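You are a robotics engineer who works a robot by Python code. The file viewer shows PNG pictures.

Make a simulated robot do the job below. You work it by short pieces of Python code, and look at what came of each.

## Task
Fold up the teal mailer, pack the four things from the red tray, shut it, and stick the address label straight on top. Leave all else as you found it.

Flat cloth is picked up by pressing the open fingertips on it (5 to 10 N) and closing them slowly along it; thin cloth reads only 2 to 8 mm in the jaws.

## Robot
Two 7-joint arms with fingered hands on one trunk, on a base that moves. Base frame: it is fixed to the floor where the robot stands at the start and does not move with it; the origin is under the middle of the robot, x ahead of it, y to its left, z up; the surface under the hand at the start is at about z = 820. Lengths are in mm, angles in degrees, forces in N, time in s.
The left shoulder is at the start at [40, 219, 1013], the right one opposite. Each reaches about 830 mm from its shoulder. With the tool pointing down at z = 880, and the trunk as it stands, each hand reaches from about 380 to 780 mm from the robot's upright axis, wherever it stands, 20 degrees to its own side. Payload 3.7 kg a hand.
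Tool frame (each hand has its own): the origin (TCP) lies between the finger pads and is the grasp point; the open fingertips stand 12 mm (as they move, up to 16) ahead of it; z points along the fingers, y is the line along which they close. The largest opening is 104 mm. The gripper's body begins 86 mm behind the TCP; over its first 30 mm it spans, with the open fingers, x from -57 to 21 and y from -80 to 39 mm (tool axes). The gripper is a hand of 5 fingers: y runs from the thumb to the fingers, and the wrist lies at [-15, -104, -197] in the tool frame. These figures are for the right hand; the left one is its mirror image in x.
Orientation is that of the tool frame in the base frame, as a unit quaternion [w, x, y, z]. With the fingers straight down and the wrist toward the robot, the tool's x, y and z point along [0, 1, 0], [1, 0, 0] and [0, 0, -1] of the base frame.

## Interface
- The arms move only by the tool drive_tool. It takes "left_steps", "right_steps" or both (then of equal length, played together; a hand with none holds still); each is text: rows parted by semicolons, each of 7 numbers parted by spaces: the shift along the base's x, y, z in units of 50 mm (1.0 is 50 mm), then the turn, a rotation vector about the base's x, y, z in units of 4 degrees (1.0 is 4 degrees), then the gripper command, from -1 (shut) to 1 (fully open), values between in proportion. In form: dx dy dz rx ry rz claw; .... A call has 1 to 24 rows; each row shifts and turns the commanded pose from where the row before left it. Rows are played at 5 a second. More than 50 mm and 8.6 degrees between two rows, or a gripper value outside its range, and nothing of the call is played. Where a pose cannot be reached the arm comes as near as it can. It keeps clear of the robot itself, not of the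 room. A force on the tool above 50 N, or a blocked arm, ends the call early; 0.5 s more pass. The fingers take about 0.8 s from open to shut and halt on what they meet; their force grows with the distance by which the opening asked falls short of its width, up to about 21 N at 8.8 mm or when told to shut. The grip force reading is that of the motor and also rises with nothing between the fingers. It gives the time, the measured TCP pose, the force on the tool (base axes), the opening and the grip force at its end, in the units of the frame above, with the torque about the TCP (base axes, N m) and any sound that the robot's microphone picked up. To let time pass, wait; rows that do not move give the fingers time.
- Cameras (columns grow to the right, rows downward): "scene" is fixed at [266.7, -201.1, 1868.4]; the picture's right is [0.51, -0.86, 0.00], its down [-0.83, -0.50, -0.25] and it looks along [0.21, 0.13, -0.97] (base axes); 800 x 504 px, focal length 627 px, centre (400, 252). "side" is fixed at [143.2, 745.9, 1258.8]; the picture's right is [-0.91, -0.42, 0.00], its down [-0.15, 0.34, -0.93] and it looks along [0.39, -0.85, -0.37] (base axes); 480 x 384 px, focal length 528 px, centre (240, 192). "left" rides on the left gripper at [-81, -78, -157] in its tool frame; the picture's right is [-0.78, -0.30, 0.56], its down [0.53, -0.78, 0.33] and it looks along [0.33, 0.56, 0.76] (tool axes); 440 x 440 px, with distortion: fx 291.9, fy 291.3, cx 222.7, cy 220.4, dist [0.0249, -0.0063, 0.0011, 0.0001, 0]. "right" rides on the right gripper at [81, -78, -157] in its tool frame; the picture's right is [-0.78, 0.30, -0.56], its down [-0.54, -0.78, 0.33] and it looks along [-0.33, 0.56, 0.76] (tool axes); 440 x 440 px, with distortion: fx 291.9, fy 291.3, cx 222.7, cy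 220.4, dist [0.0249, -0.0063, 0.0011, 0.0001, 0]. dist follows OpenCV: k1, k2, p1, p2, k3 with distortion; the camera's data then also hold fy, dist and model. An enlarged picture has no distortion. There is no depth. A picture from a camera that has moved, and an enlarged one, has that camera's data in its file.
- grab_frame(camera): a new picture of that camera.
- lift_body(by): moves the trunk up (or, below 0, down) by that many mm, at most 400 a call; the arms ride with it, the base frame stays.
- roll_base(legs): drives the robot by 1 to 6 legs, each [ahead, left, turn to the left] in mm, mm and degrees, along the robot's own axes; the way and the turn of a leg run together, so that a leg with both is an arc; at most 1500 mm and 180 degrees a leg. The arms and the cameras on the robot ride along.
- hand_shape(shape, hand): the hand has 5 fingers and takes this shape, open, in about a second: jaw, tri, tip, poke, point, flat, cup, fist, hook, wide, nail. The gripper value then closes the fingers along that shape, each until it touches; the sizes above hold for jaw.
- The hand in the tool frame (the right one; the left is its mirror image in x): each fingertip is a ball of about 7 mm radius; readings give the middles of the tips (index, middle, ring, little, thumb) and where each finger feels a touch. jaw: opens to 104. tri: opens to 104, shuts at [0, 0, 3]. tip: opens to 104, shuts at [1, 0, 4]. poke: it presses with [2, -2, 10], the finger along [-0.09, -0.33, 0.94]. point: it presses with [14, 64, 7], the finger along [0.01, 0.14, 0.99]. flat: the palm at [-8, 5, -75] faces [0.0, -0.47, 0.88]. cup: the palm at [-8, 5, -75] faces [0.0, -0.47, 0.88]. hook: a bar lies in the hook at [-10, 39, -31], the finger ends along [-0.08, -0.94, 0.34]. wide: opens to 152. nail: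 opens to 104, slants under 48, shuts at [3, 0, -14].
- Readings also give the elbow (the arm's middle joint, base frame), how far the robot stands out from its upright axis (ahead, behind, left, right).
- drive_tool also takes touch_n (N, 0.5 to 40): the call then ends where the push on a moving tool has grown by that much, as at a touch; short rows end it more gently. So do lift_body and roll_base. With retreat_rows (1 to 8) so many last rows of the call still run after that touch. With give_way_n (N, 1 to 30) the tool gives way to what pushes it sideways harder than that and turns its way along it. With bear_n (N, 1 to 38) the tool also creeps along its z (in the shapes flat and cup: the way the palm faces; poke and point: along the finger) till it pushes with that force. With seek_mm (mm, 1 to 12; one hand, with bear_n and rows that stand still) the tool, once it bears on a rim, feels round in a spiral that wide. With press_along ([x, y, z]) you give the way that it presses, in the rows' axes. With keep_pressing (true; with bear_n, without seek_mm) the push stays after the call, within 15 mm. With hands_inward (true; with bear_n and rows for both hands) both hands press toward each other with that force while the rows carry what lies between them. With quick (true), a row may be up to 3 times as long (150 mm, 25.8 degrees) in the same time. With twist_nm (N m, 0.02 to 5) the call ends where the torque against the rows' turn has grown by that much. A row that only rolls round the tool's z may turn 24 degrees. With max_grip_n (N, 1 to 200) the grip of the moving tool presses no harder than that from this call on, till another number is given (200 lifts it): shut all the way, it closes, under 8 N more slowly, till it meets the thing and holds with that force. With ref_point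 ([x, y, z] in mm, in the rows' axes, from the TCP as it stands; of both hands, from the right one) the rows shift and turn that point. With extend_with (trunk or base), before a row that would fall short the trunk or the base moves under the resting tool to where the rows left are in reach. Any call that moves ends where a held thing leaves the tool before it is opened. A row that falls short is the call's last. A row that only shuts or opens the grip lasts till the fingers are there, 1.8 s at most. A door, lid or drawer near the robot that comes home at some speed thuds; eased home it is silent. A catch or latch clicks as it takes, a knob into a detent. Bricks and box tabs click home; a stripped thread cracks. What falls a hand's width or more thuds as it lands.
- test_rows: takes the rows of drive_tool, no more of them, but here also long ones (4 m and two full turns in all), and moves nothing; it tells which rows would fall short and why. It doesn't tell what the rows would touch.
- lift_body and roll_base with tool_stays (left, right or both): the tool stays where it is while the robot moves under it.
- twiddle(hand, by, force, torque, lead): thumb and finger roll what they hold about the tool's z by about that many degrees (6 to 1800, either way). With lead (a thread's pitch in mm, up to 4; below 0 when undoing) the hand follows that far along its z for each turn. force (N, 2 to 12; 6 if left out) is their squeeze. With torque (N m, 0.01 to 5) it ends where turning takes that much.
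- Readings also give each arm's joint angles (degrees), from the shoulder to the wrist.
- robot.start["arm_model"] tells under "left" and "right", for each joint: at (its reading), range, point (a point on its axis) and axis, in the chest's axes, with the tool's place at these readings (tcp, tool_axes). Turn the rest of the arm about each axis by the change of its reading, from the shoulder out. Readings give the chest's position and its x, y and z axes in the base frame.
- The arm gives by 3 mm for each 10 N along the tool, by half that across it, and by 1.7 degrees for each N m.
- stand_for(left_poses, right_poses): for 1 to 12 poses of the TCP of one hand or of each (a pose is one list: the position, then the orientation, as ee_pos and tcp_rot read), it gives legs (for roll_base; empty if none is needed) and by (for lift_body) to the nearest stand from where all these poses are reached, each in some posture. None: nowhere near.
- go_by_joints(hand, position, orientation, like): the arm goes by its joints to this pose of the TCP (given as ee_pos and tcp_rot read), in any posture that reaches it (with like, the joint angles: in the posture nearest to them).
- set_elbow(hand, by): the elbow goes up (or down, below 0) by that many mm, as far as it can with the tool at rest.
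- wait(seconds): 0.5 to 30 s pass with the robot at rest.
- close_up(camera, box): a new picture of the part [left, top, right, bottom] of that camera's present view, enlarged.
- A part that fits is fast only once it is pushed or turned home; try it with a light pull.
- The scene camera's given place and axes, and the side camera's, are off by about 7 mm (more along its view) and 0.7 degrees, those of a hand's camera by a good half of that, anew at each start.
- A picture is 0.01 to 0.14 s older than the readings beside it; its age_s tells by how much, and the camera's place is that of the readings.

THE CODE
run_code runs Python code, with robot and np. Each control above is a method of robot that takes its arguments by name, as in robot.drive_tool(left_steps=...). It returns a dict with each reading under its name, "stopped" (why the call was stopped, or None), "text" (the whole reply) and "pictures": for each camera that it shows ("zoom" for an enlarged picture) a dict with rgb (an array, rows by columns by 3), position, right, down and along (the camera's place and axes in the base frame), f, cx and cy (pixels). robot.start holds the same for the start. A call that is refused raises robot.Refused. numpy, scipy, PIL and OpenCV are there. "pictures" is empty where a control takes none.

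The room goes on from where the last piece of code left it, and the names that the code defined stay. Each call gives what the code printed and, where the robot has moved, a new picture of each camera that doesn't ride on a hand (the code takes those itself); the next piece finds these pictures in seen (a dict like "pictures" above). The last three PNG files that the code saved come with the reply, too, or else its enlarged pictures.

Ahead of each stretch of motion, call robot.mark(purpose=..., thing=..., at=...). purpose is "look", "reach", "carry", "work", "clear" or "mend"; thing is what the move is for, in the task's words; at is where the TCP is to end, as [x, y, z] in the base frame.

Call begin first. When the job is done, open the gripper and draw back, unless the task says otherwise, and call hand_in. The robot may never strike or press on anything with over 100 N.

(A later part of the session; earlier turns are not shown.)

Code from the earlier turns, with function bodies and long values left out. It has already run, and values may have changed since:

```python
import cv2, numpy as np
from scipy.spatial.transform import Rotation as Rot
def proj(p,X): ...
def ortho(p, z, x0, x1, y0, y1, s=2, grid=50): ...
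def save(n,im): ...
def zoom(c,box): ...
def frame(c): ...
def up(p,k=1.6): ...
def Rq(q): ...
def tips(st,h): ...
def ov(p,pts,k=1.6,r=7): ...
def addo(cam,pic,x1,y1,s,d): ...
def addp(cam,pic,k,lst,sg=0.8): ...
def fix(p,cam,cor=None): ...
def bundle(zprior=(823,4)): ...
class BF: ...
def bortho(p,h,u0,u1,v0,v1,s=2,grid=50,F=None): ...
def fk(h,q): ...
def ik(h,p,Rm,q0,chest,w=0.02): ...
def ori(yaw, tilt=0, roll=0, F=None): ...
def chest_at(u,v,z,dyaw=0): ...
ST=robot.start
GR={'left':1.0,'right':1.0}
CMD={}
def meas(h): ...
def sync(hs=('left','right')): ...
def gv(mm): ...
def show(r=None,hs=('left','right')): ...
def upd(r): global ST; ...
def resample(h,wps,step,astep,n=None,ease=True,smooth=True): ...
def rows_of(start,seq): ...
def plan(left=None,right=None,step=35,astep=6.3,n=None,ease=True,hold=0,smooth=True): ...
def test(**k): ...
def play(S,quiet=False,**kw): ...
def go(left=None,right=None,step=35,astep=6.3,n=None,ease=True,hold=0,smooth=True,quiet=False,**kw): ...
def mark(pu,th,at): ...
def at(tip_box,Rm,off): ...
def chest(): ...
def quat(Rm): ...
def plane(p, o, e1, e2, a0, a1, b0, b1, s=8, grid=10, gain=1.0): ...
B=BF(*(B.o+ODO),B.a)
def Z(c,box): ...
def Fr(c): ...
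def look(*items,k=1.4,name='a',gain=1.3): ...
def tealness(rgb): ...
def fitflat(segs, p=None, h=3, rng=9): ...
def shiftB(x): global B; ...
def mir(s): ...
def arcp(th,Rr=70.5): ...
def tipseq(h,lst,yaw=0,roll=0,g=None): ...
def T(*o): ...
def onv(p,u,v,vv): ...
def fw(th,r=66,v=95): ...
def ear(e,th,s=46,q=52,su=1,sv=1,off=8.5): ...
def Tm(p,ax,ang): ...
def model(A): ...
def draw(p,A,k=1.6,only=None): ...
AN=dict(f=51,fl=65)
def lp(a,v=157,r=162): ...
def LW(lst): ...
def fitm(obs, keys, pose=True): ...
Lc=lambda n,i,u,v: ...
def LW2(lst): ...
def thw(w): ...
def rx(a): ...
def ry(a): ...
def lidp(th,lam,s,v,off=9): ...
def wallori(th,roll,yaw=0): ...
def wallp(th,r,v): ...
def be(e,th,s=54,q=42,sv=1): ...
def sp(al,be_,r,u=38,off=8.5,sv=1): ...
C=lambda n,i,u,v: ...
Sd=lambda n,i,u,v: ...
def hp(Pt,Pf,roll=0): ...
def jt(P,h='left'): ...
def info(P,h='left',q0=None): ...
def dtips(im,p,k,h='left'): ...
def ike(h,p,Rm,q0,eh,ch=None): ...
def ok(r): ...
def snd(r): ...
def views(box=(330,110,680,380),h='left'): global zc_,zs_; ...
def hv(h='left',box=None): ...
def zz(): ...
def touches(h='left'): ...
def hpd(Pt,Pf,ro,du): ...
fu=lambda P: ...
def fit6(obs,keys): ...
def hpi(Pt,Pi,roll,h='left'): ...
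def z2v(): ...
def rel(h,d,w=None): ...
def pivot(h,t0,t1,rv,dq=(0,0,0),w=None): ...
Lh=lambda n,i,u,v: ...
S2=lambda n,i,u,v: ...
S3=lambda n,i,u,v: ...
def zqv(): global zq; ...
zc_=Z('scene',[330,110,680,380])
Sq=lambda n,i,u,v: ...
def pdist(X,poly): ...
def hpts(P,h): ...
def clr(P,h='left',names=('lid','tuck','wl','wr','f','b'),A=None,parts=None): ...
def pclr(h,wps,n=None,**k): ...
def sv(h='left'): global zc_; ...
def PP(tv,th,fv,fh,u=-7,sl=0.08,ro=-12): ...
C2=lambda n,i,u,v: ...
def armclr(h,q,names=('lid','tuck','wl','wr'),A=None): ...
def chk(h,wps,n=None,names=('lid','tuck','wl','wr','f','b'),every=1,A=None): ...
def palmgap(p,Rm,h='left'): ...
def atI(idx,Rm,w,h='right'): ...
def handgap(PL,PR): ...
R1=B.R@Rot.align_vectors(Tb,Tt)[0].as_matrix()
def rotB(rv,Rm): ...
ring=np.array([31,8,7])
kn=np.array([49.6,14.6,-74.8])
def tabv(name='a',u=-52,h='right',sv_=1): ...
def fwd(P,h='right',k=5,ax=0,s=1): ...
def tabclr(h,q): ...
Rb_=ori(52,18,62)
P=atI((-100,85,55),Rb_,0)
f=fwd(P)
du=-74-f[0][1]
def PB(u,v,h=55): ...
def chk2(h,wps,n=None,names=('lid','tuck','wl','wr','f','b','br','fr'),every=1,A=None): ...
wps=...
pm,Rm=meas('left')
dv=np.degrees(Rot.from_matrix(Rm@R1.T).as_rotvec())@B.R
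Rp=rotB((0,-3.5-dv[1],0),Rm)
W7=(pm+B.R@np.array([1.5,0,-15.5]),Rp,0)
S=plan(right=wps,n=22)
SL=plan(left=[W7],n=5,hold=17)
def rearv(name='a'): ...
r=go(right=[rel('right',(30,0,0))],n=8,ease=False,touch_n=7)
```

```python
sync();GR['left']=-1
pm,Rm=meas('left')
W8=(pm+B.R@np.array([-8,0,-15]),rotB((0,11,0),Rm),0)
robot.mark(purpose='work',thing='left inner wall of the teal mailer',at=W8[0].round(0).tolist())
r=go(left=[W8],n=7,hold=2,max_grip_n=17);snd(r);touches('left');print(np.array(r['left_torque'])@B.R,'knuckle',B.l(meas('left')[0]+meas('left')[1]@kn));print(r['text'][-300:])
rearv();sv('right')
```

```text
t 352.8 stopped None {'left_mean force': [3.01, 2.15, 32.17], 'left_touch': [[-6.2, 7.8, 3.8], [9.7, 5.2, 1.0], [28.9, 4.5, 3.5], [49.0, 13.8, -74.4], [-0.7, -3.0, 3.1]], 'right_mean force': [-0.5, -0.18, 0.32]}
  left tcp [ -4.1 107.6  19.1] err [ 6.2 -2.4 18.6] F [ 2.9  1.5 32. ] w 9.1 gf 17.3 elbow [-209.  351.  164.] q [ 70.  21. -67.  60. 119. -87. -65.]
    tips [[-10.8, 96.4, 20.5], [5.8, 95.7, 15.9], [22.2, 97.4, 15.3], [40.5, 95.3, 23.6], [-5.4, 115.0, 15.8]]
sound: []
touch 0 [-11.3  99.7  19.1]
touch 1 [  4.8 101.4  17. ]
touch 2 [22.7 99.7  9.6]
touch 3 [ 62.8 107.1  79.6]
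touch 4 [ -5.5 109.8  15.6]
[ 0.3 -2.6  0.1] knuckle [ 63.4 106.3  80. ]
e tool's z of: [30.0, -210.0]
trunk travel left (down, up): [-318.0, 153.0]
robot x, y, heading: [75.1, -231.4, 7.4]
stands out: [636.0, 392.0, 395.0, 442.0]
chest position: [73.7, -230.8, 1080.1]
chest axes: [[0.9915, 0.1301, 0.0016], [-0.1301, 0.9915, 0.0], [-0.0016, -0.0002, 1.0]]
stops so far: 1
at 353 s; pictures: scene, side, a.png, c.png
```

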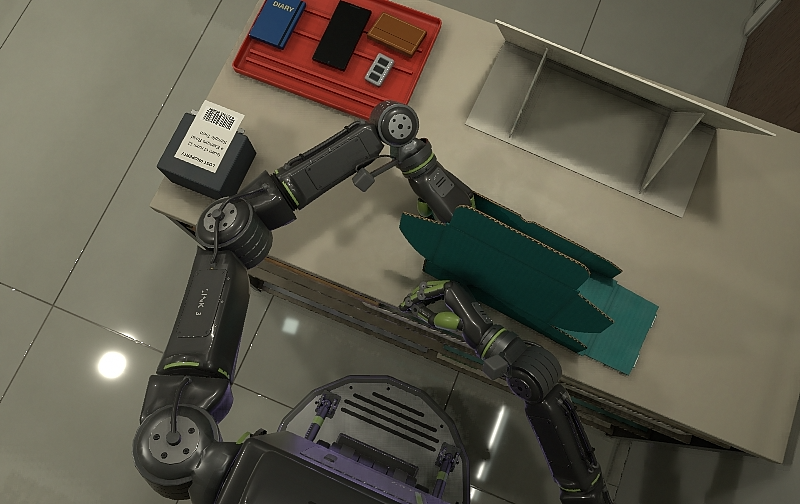

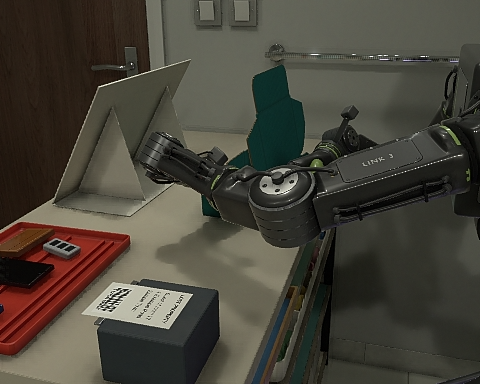

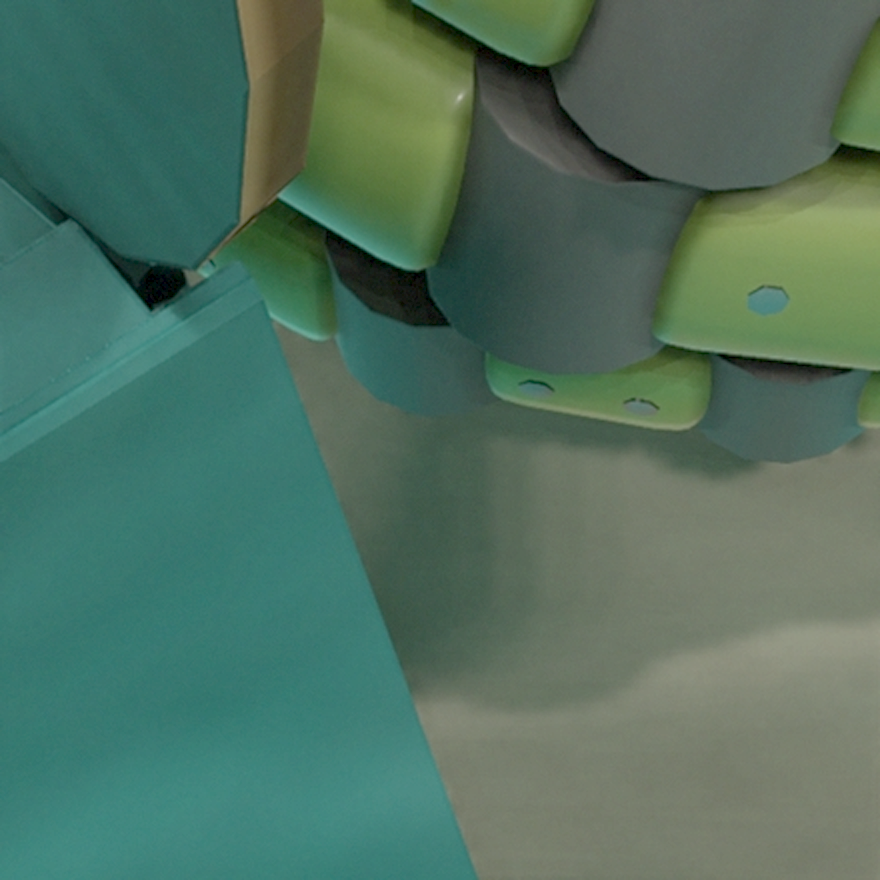

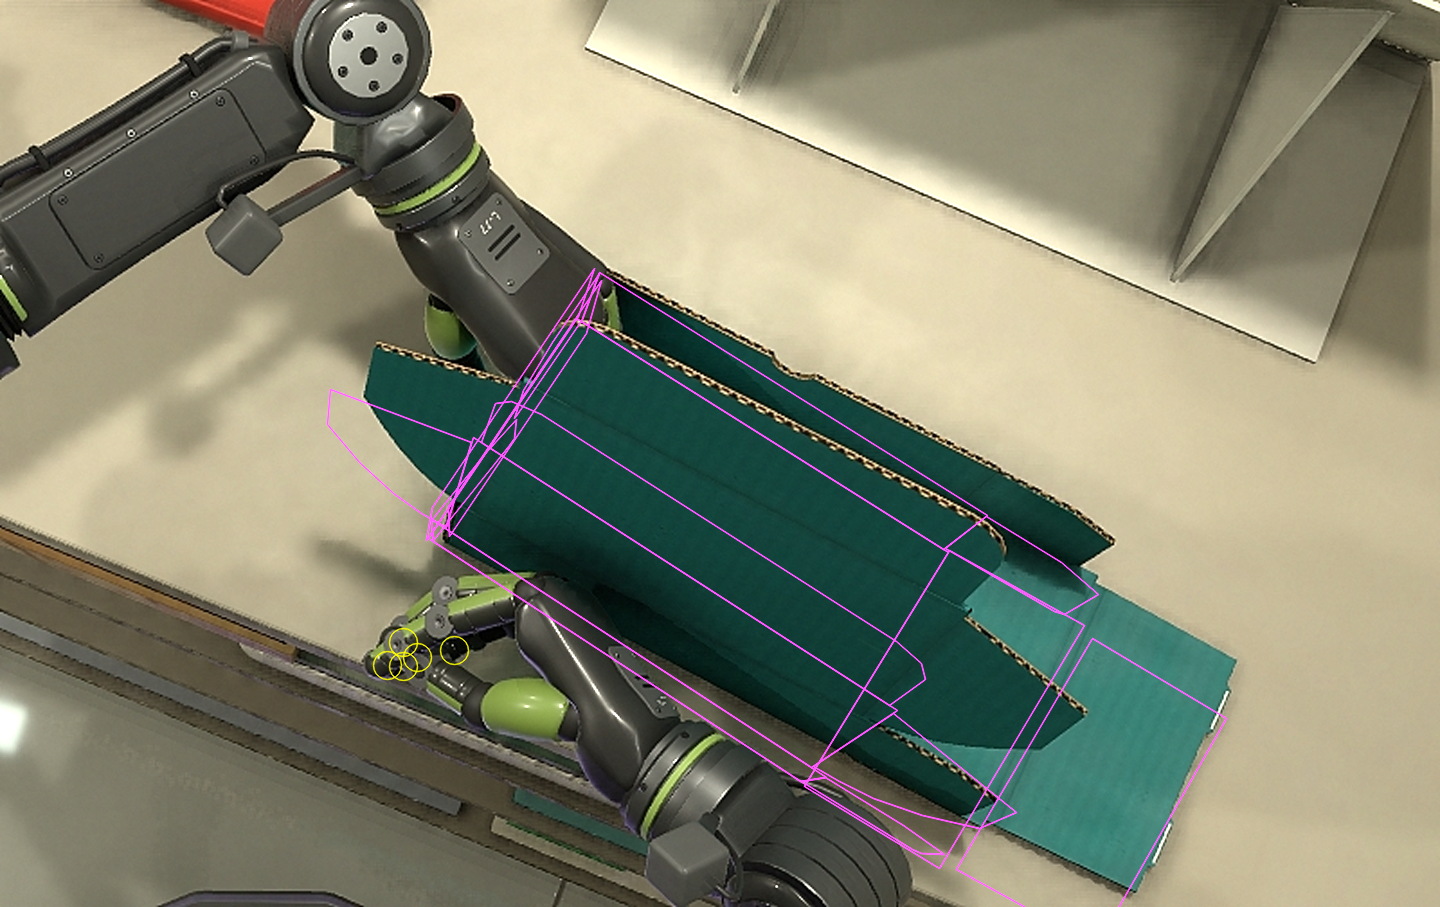

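```python
W9=pivot('left',(0,0,0),(0,0,0),(6.5,0,0),(0,0,-1),w=0)
r=go(left=[W9],n=5,hold=2,max_grip_n=14);snd(r);touches('left');print(np.array(r['left_torque'])@B.R,'knuckle',B.l(meas('left')[0]+meas('left')[1]@kn));print(r['text'][-300:])
rearv();sv('right')
```

```text
t 354.2 stopped None {'left_mean force': [3.87, 0.58, 32.88], 'left_touch': [[-7.6, 7.2, 3.1], [13.8, 5.8, 7.6], [30.7, 7.8, 5.2], None, [0.1, -4.1, 3.5]], 'right_mean force': [0.17, 0.16, 0.07]}
  left tcp [ -3.5 104.8  17.7] err [ 6.8 -5.2 18.2] F [ 4.1  1.3 32.5] w 9.1 gf 14.3 elbow [-204.  342.  176.] q [ 72.  20. -69.  61. 116. -87. -61.]
    tips [[-10.8, 93.3, 17.1], [6.2, 94.4, 14.1], [22.8, 93.9, 13.0], [41.2, 92.4, 20.2], [-5.5, 113.6, 14.3]]
sound: []
touch 0 [-11.8  97.7  17.9]
touch 1 [ 7.4 97.2  7.5]
touch 2 [24.3 94.5  5.4]
touch 4 [ -4.3 108.4  13.7]
[-0.1 -2.2  0.1] knuckle [65.  97.6 77. ]
ool's z of: [30.0, -210.0]
trunk travel left (down, up): [-318.0, 153.0]
robot x, y, heading: [75.1, -231.5, 7.4]
stands out: [635.0, 392.0, 389.0, 443.0]
chest position: [74.0, -231.2, 1080.1]
chest axes: [[0.9915, 0.1299, 0.0014], [-0.1299, 0.9915, 0.0003], [-0.0014, -0.0005, 1.0]]
stops so far: 1
at 354 s; pictures: scene, side, a.png, c.png
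```

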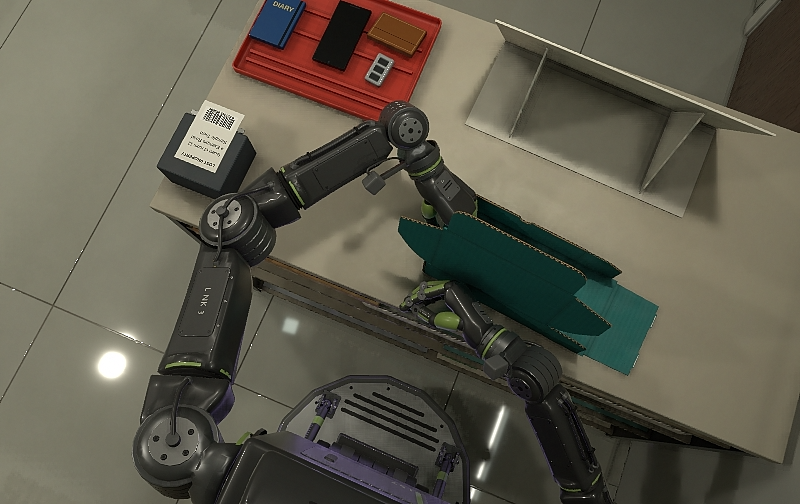

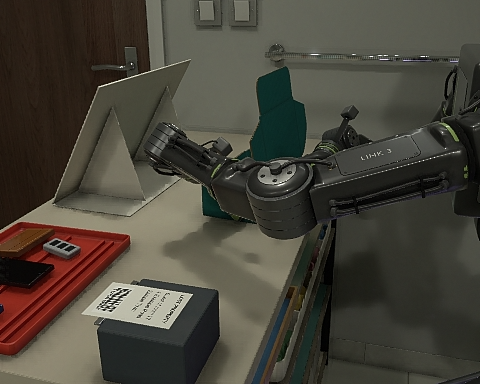

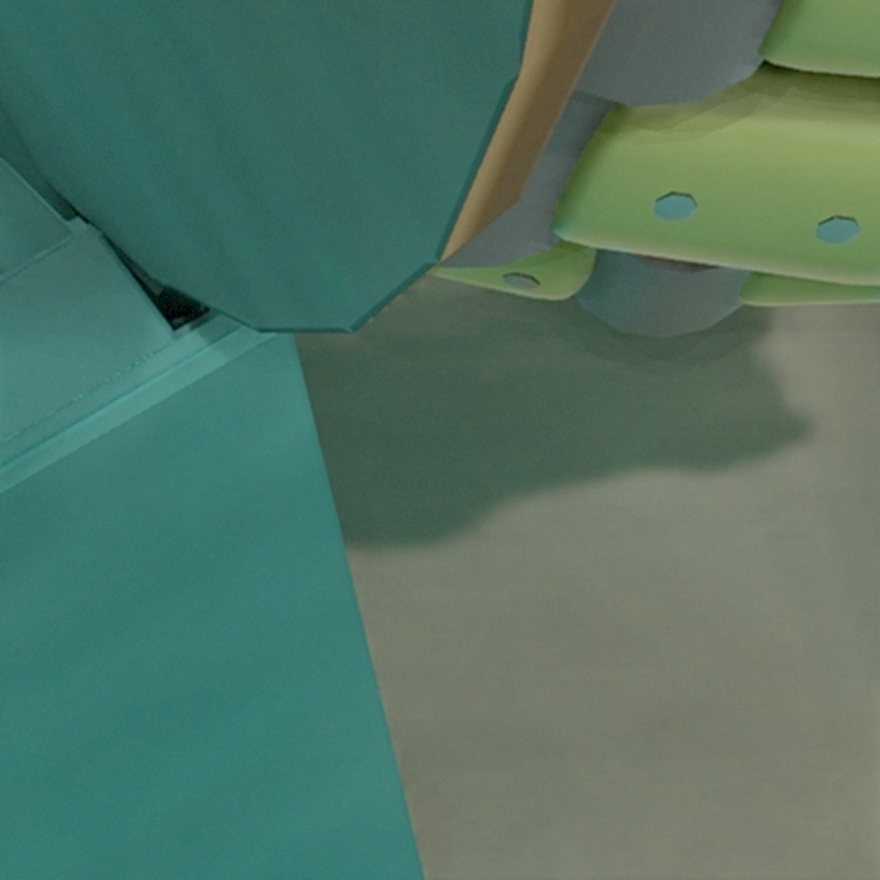

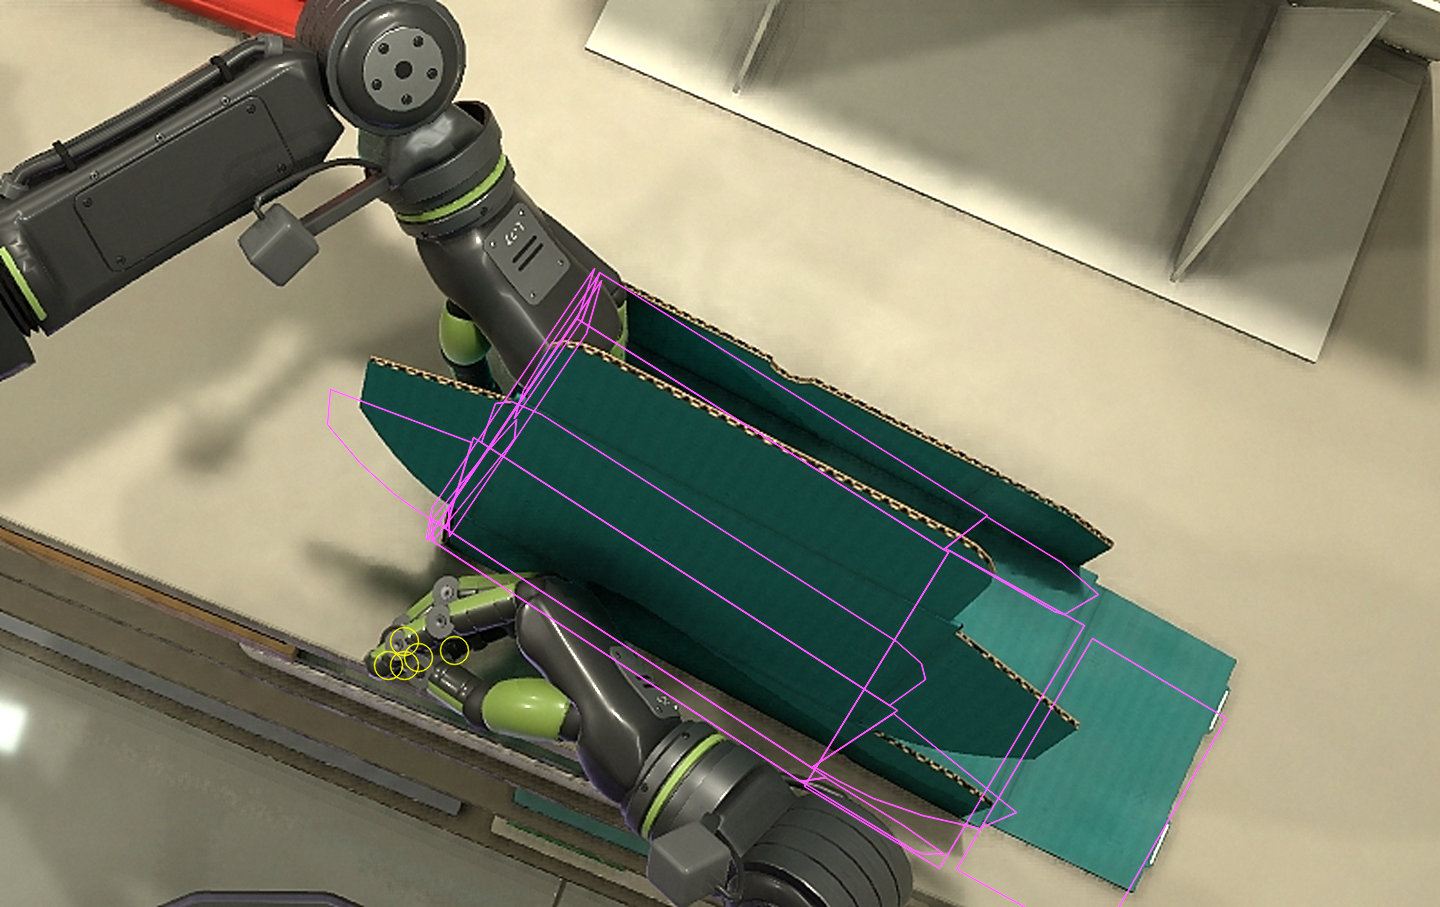

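```python
obs=[(zc_,1.8,'wl',5,371,358),(zc_,1.8,'wl',4,361,405),(zc_,1.8,'wr',5,1078,724),(zc_,1.8,'br',3,992,802),(zc_,1.8,'ir',1,1236,661),(zc_,1.8,'ir',2,1135,890),(zc_,1.8,'base',3,446,540),(zc_,1.8,'fr',3,1112,542),(zc_,1.8,'lid',2,958,630),(zc_,1.8,'b',2,875,735)]
AN['b']=91;AN['or']=3
fitm(obs,['b','lid','wl','wr','br','fr','ir']);print(B.o,B.a);touches('left')
pl=Fr('left');c=proj(pl,B.w([[-66,110,78]]))[0];z3=Z('left',[int(c[0]-40),int(c[1]-37),int(c[0]+34),int(min(440,c[1]+37))]);save('a',np.clip(255*(up(z3,2.4)/255.)**.6*1.5,0,255))
print('cam',B.l(z3['position']))
for c1 in(60,70,80,90,100):
    a=np.radians(c1);d=np.array([0,-np.sin(a),np.cos(a)]);nrm=np.array([0,np.cos(a),np.sin(a)]);p0=np.array([-69,113.8,77])+1.5*nrm
    pp=proj(z3,B.w([p0,p0+6.7*d,p0+[10,0,0]]))*2.4;print(c1,pp[0].round(0),(pp[1]-pp[0]).round(0),(pp[2]-pp[0]).round(0))
save('b',np.clip(255*(up(pl,2)/255.)**.6*1.2,0,255))
zs=Z('side',[190,150,270,214]);save('c',np.clip(255*(up(zs,2.2)/255.)**.5*1.4,0,255))
```

```text
shift [13.8 -1.2  5.2] {'b': 88.3, 'lid': 12.0, 'wl': -0.5, 'wr': 1.5, 'br': 1.7, 'fr': 0.3, 'ir': -2.1} res [-0.3, 0.2, -0.3, -0.6, 1.3, 0.3, 0.1, 0.1, 0.4, -1.3, -1.1, 0.2, -0.5, 0.1, 0.9, 0.3, 1.0, 0.2, -1.9, -0.2]
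[ 558.5 -238.9  818.3] 1.798629580867655
touch 0 [-16.5 100.8  17.9]
touch 1 [ 2.6 98.5  7.5]
touch 2 [19.1 94.3  5.4]
touch 4 [ -8.1 110.8  13.7]
cam [-29.3 216.1 179.7]
60 [725. 556.] [-103. -157.] [-255.  147.]
70 [721. 550.] [-105. -141.] [-255.  147.]
80 [717. 544.] [-102. -121.] [-255.  147.]
90 [713. 540.] [-97. -98.] [-255.  146.]
100 [709. 537.] [-89. -72.] [-254.  146.]
at 354 s; pictures: a.png, b.png, c.png
```

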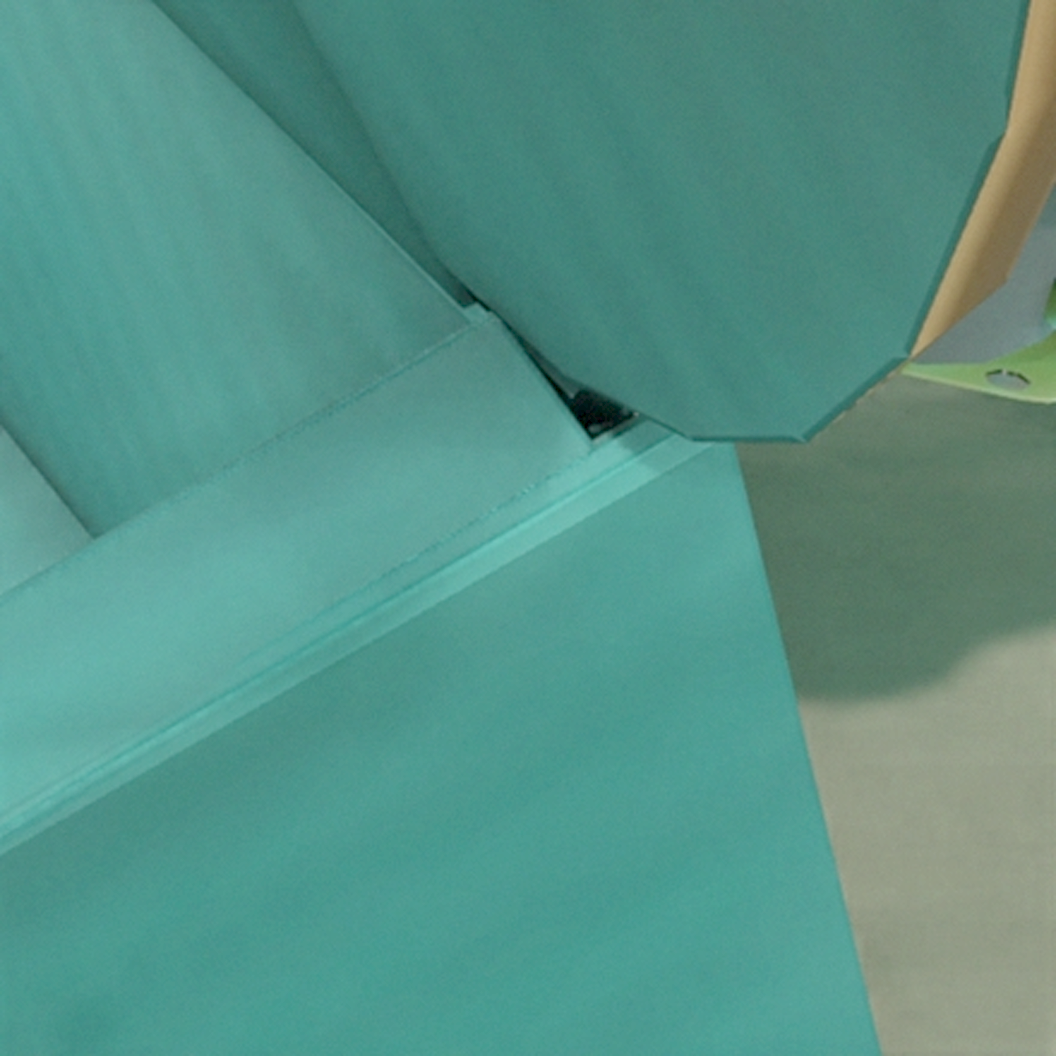

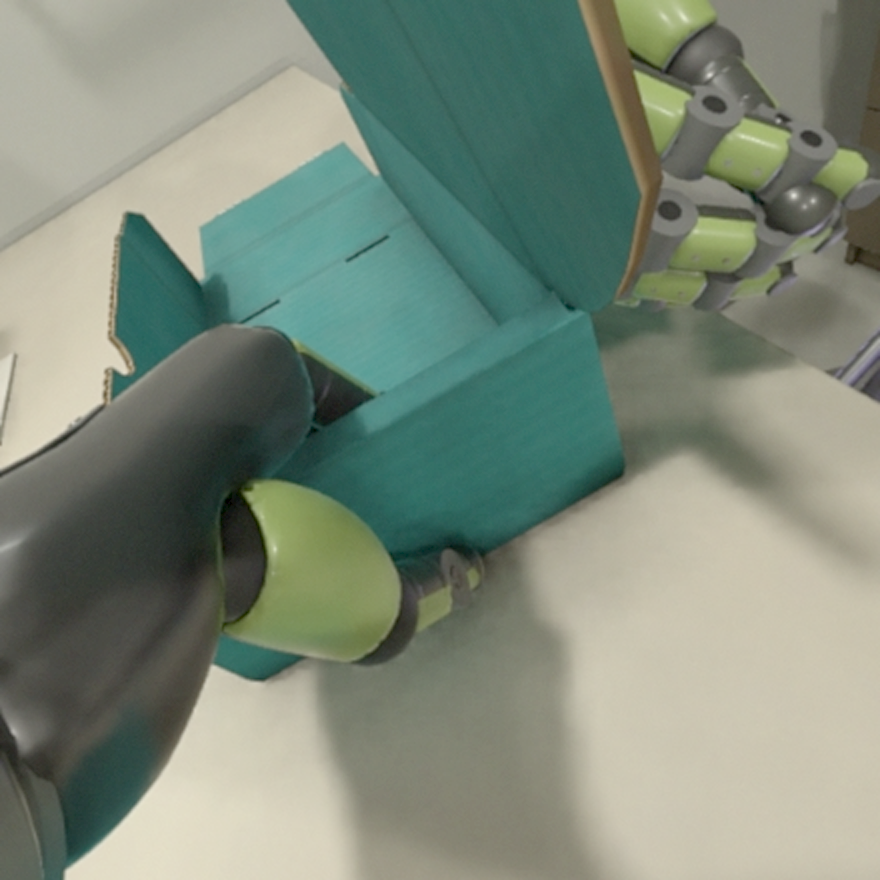

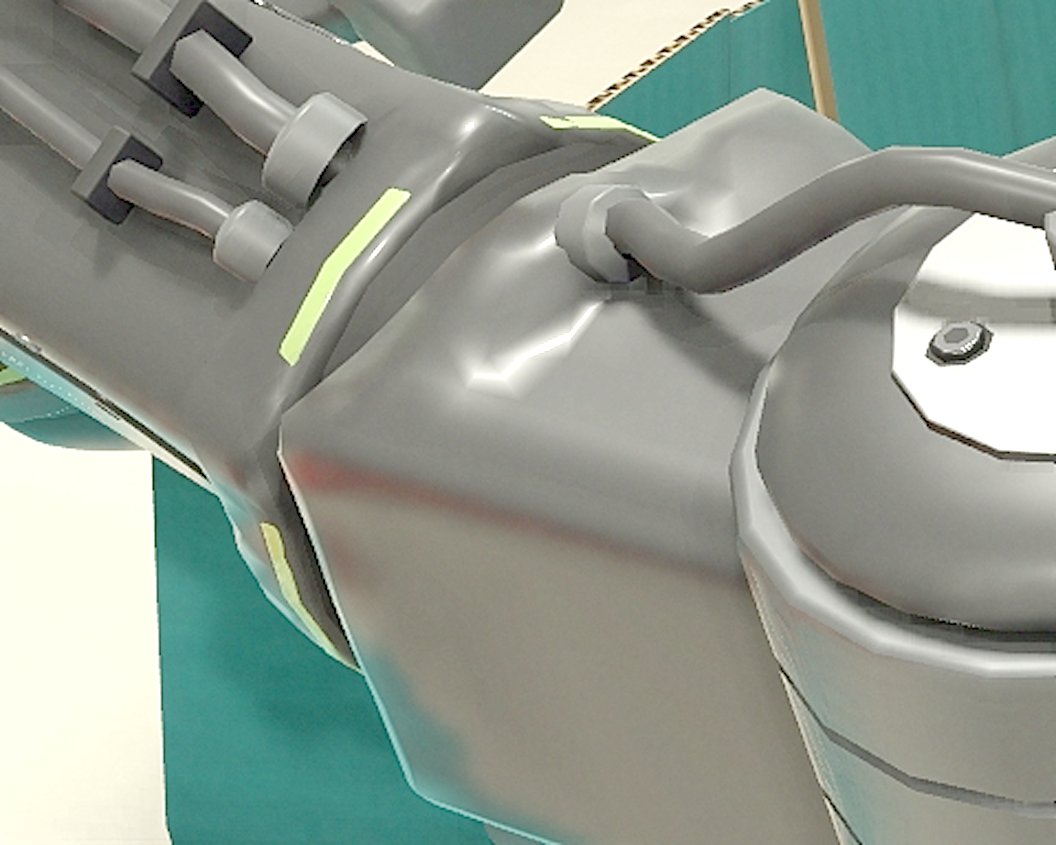

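```python
shiftB([0,-4.5,0]);AN['b']=90;AN['lid']=11;AN['f']=90
show();print(fwd((*meas('right'),0)))
pm,Rm=meas('left')
L1=(np.r_[pm[:2],B.o[2]+12.5]+B.R@np.array([1,1,0]),rotB((0,-7.5,0),Rm),0)
print(jt((L1[0]+[0,0,3],L1[1],9),'left').round(0).tolist(),B.l(L1[0]+[0,0,3]+L1[1]@kn))
print(clr((L1[0]+B.R@np.array([-27,0,3]),L1[1],9),'left',names=('lid','tuck','wl')))
f=fwd((*meas('right'),0))[0]
Ra_=rel('right',(-73-f[1],50,-6));Rc_=rel('right',(-70-f[1],100-f[2][1],-14))
print(fwd(Rc_),handgap((L1[0],L1[1],9),Rc_))
chk2('right',[Ra_,Rc_,(Rc_[0]+B.R@np.array([28,0,0]),Rc_[1],0)],names=('wl','wr','tuck'))
```

```text
t 354.2 stopped None {'left_mean force': [3.87, 0.58, 32.88], 'left_touch': [[-7.6, 7.2, 3.1], [13.8, 5.8, 7.6], [30.7, 7.8, 5.2], None, [0.1, -4.1, 3.5]], 'right_mean force': [0.17, 0.16, 0.07]}
  left tcp [ -7.6 111.6  17.7] err [ 6.3 -5.8 18.2] F [ 4.2  1.  32.5] w 9.1 gf 14.3 elbow [-185.  367.  176.] q [ 72.  20. -69.  61. 116. -87. -61.]
    tips [[-15.9, 100.8, 17.1], [1.1, 100.3, 14.1], [17.6, 98.3, 13.0], [35.8, 95.2, 20.2], [-8.8, 120.5, 14.3]]
  right tcp [-149.9  106.3   64.5] err [-1.2 -1.2  1.6] F [-0.7 -0.3  0.3] w 0.0 gf 20.8 elbow [-313. -324.   -1.] q [ 17.  30. -34. 126.  68. -48.  41.]
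    tips [[-152.3, 109.4, 66.9], [-147.1, 103.5, 54.4], [-137.9, 99.8, 40.8], [-125.4, 86.0, 33.7], [-138.6, 108.4, 66.5]]
[('fing', -71, [-80, 47, 64]), ('fing', -75, [-84, 69, 55]), ('palm', -75, [-88, 38, 62]), ('fing', -82, [-91, 63, 71]), ('palm', -84, [-97, 46, 87])]
[[-15.0, 102.0, 15.0], [2.0, 99.0, 11.0], [19.0, 96.0, 13.0], [36.0, 97.0, 25.0], [-6.0, 124.0, 11.0], [55.0, 234.0, 192.0], [-49.0, 219.0, 171.0]] [52.7 99.2 83.1]
[(4, 'fing', 'table'), (4, 'thumb', 'table'), (20, 'palm', 'wl')]
[('fing', -69, [-78, 102, 48]), ('fing', -73, [-82, 123, 39]), ('palm', -73, [-86, 93, 46]), ('fing', -79, [-88, 118, 55]), ('palm', -82, [-95, 100, 72])] (51, 'fing', 'fing')
0 [-151.  133.   62.] [(16, 'fing', 'wl'), (24, 'fing', 'table')] ((45, 'lid'), [-348, -322, -10]) (67, [-178, -121, 120]) [18, 25, -37, 124, 63, -49, 43] e0
1 [-151.  154.   58.] [(14, 'palm', 'wl'), (15, 'fing', 'wl')] ((45, 'lid'), [-342, -302, -16]) (62, [-176, -100, 117]) [19, 21, -39, 122, 59, -49, 44] e0
2 [-142.  161.   49.] [(5, 'palm', 'wl'), (11, 'fing', 'table')] ((34, 'lid'), [-339, -297, -17]) (51, [-166, -94, 107]) [20, 21, -40, 119, 60, -48, 42] e0
3 [-120.  160.   49.] [(-6, 'palm', 'wl'), (-5, 'fing', 'wl')] ((13, 'lid'), [-325, -295, -11]) (41, [-144, -97, 107]) [22, 20, -39, 115, 63, -48, 39] e0
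at 354 s; pictures: none, as the robot has not moved
```

```python
Ra_=rel('right',(-4,22,-5));Rc_=rel('right',(-1,41,-13))
robot.mark(purpose='mend',thing='teal mailer',at=(Rc_[0]+B.R@np.array([30,0,0])).round(0).tolist())
r=ok(go(left=[L1],right=[Ra_,Rc_],n=4,max_grip_n=8,quiet=True));touches('left')
r=go(right=[rel('right',(31,0,0))],n=7,hold=1);touches('right');show(r,['left']);touches('left');snd(r)
hv('left');sv('right')
```

```text
touch 0 [-14.7 107.2  14.2]
touch 1 [  2.8 103.1   6.9]
touch 4 [ -8.5 116.1  14.3]
t 357.3 stopped None {'left_touch': [[-5.8, 5.4, 3.7], [14.4, 6.3, 6.6], [31.5, 10.3, 6.7], None, [0.9, -5.3, 3.9]], 'right_touch': [None, None, [-32.6, 35.3, -82.8], None, None]}
  right tcp [-122.3  147.5   50.2] err [-3.7 -0.9  0.3] F [-10.7  -2.5   1.2] w 0.0 gf 8.2 elbow [-290. -281.   -6.] q [ 21.  22. -38. 118.  62. -47.  40.]
    tips [[-124.6, 152.7, 55.4], [-118.9, 145.8, 39.9], [-110.4, 140.7, 26.6], [-98.1, 126.6, 19.7], [-111.7, 149.4, 51.9]]
touch 2 [-49.2  87.3  64. ]
t 357.3 stopped None {'left_touch': [[-5.8, 5.4, 3.7], [14.4, 6.3, 6.6], [31.5, 10.3, 6.7], None, [0.9, -5.3, 3.9]], 'right_touch': [None, None, [-32.6, 35.3, -82.8], None, None]}
  left tcp [ -5.  112.9  15.2] err [1.6 0.3 2.7] F [8.2 1.2 5. ] w 9.9 gf 7.7 elbow [-192.  391.  174.] q [ 71.  24. -70.  70. 113. -80. -61.]
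    tips [[-12.3, 102.6, 13.8], [3.0, 102.1, 13.5], [20.2, 98.0, 13.5], [37.7, 95.6, 23.2], [-4.5, 122.8, 12.0]]
touch 0 [-11.9 108.   13.2]
touch 1 [  7.3 104.    7.4]
touch 2 [23.5 97.7  5.3]
touch 4 [ -4.1 117.6  10.5]
sound: []
at 358 s; pictures: scene, side, a.png, c.png
```

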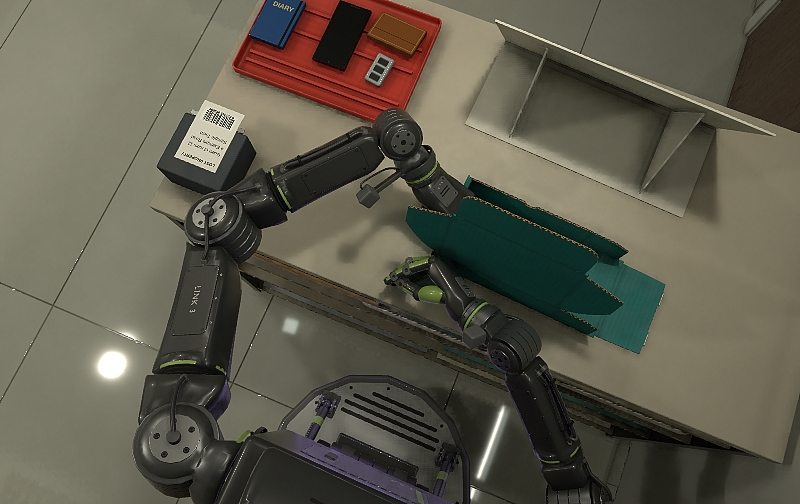

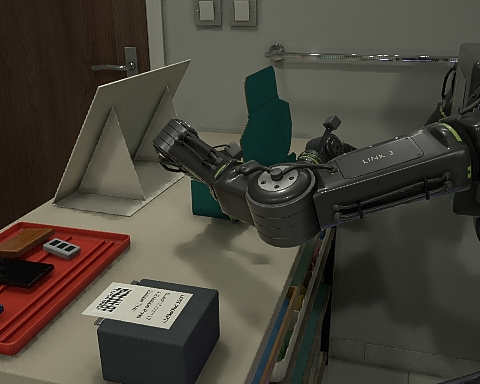

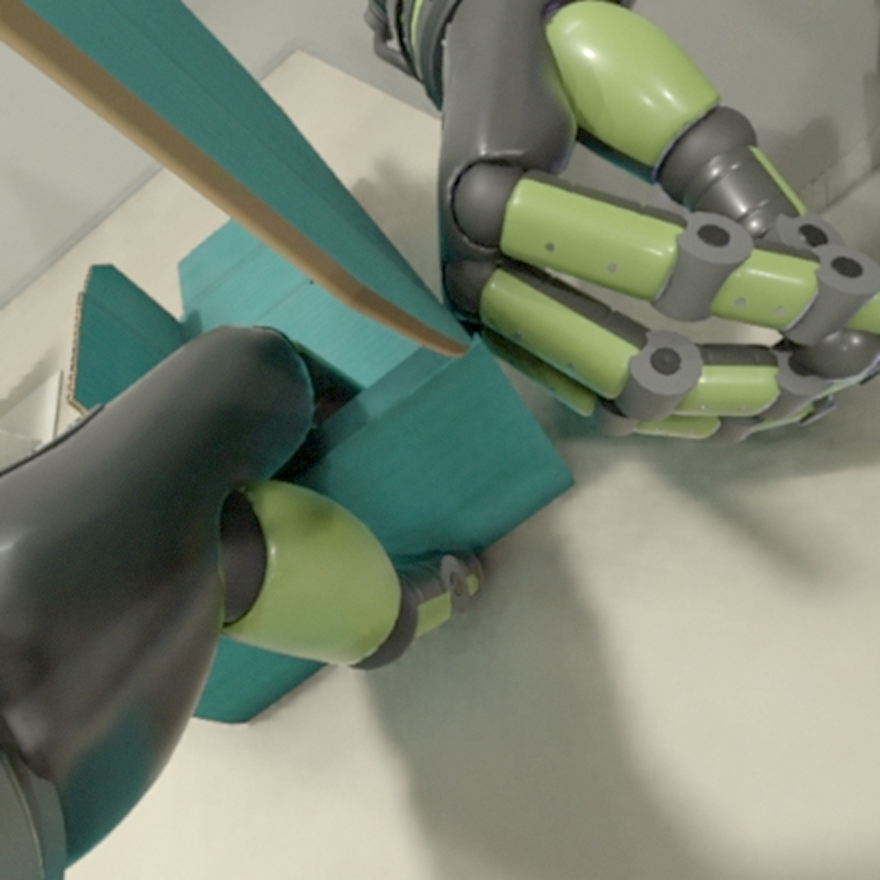

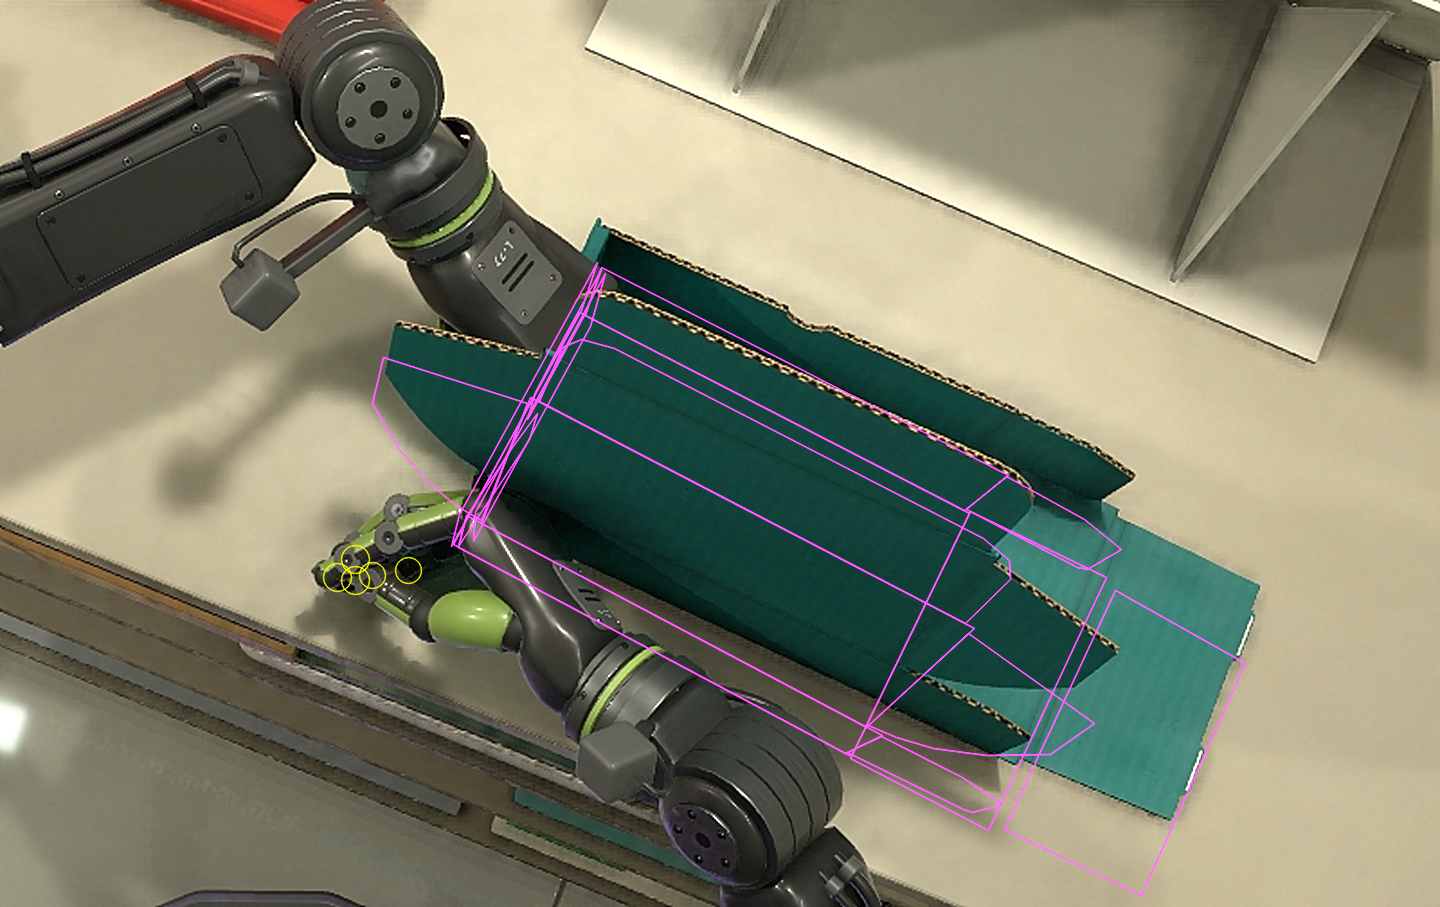

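```python
p,Rc=CMD['left']
L2=(p+B.R@np.array([-6.5,3,-11]),rotB((0,14.5,0),Rc),0)
robot.mark(purpose='work',thing='left inner wall of the teal mailer',at=L2[0].round(0).tolist())
r=go(left=[L2],right=[rel('right',(-4,0,0))],n=7,hold=2,max_grip_n=10);snd(r);touches('left');print(np.array(r['left_torque'])@B.R,'knuckle',B.l(meas('left')[0]+meas('left')[1]@kn));print(r['text'][-300:])
shiftB([21,2,2.6])
def spinev(name='a',h='left',sv_=1):
    pl=Fr(h);c=proj(pl,B.w([[-64,110*sv_,78]]))[0];x0=int(np.clip(c[0]-37,0,366));y0=int(np.clip(c[1]-37,0,366));z3=Z(h,[x0,y0,x0+74,y0+74]);save(name,np.clip(255*(up(z3,2.4)/255.)**.6*1.5,0,255))
    for c1 in(70,80,90,100):
        a=np.radians(c1);d=np.array([0,-np.sin(a)*sv_,np.cos(a)]);nrm=np.array([0,np.cos(a)*sv_,np.sin(a)]);p0=np.array([-69,113.8*sv_,77])+1.5*nrm
        pp=proj(z3,B.w([p0,p0+6.7*d,p0+[10,0,0]]))*2.4;print(c1,pp[0].round(0),(pp[1]-pp[0]).round(0),(pp[2]-pp[0]).round(0))
spinev()
zf=Z('scene',[440,160,500,210]);save('b',np.clip(255*(up(zf,1.6)/255.)**.5*1.4,0,255))
```

```text
t 360.8 stopped None {'left_mean force': [3.96, -1.04, 30.86], 'left_touch': [[-6.2, 6.8, 3.5], [15.3, 4.5, 8.2], [29.8, 10.1, 4.8], None, [3.9, -5.2, 2.4]], 'right_mean force': [-0.32, 0.29, 0.06]}
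  left tcp [ -7.2 112.7  17.5] err [ 5.9 -2.9 16. ] F [ 3.6 -0.7 31.2] w 7.1 gf 10.1 elbow [-184.  364.  174.] q [ 72.  19. -69.  57. 117. -89. -62.]
    tips [[-14.8, 102.6, 17.5], [1.7, 102.2, 14.1], [17.4, 96.4, 13.2], [35.9, 94.6, 18.4], [-5.1, 122.8, 12.6]]
  right tcp [-124.4  149.1   51.4] err [-1.8  0.7  1.5] F [-0.2  0.5 -1.1] w 0.0 gf 9.8 elbow [-288. -283.  -10.] q [ 21.  23. -39. 118.  64. -48.  39.]
    tips [[-127.3, 152.4, 57.0], [-120.9, 147.5, 41.1], [-112.4, 142.5, 27.8], [-99.8, 128.6, 20.9], [-113.8, 151.1, 53.1]]
sound: []
touch 0 [-14.9 106.6  17.3]
touch 1 [  3.9 104.8   5.8]
touch 2 [18.  97.4  5.4]
touch 4 [ -3.7 116.9  13.2]
[ 0.2 -2.3 -0.1] knuckle [62.5 99.7 74.4]
ool's z of: [140.0, -190.0]
trunk travel left (down, up): [-318.0, 153.0]
robot x, y, heading: [75.1, -231.5, 7.4]
stands out: [642.0, 391.0, 380.0, 403.0]
chest position: [74.7, -231.2, 1083.3]
chest axes: [[0.9915, 0.1299, 0.0011], [-0.1299, 0.9915, 0.0004], [-0.001, -0.0006, 1.0]]
stops so far: 1
70 [708. 514.] [ -99. -134.] [-242.  141.]
80 [705. 509.] [ -95. -115.] [-242.  141.]
90 [701. 505.] [-89. -93.] [-241.  141.]
100 [697. 502.] [-80. -68.] [-241.  141.]
at 361 s; pictures: scene, side, a.png, b.png
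```

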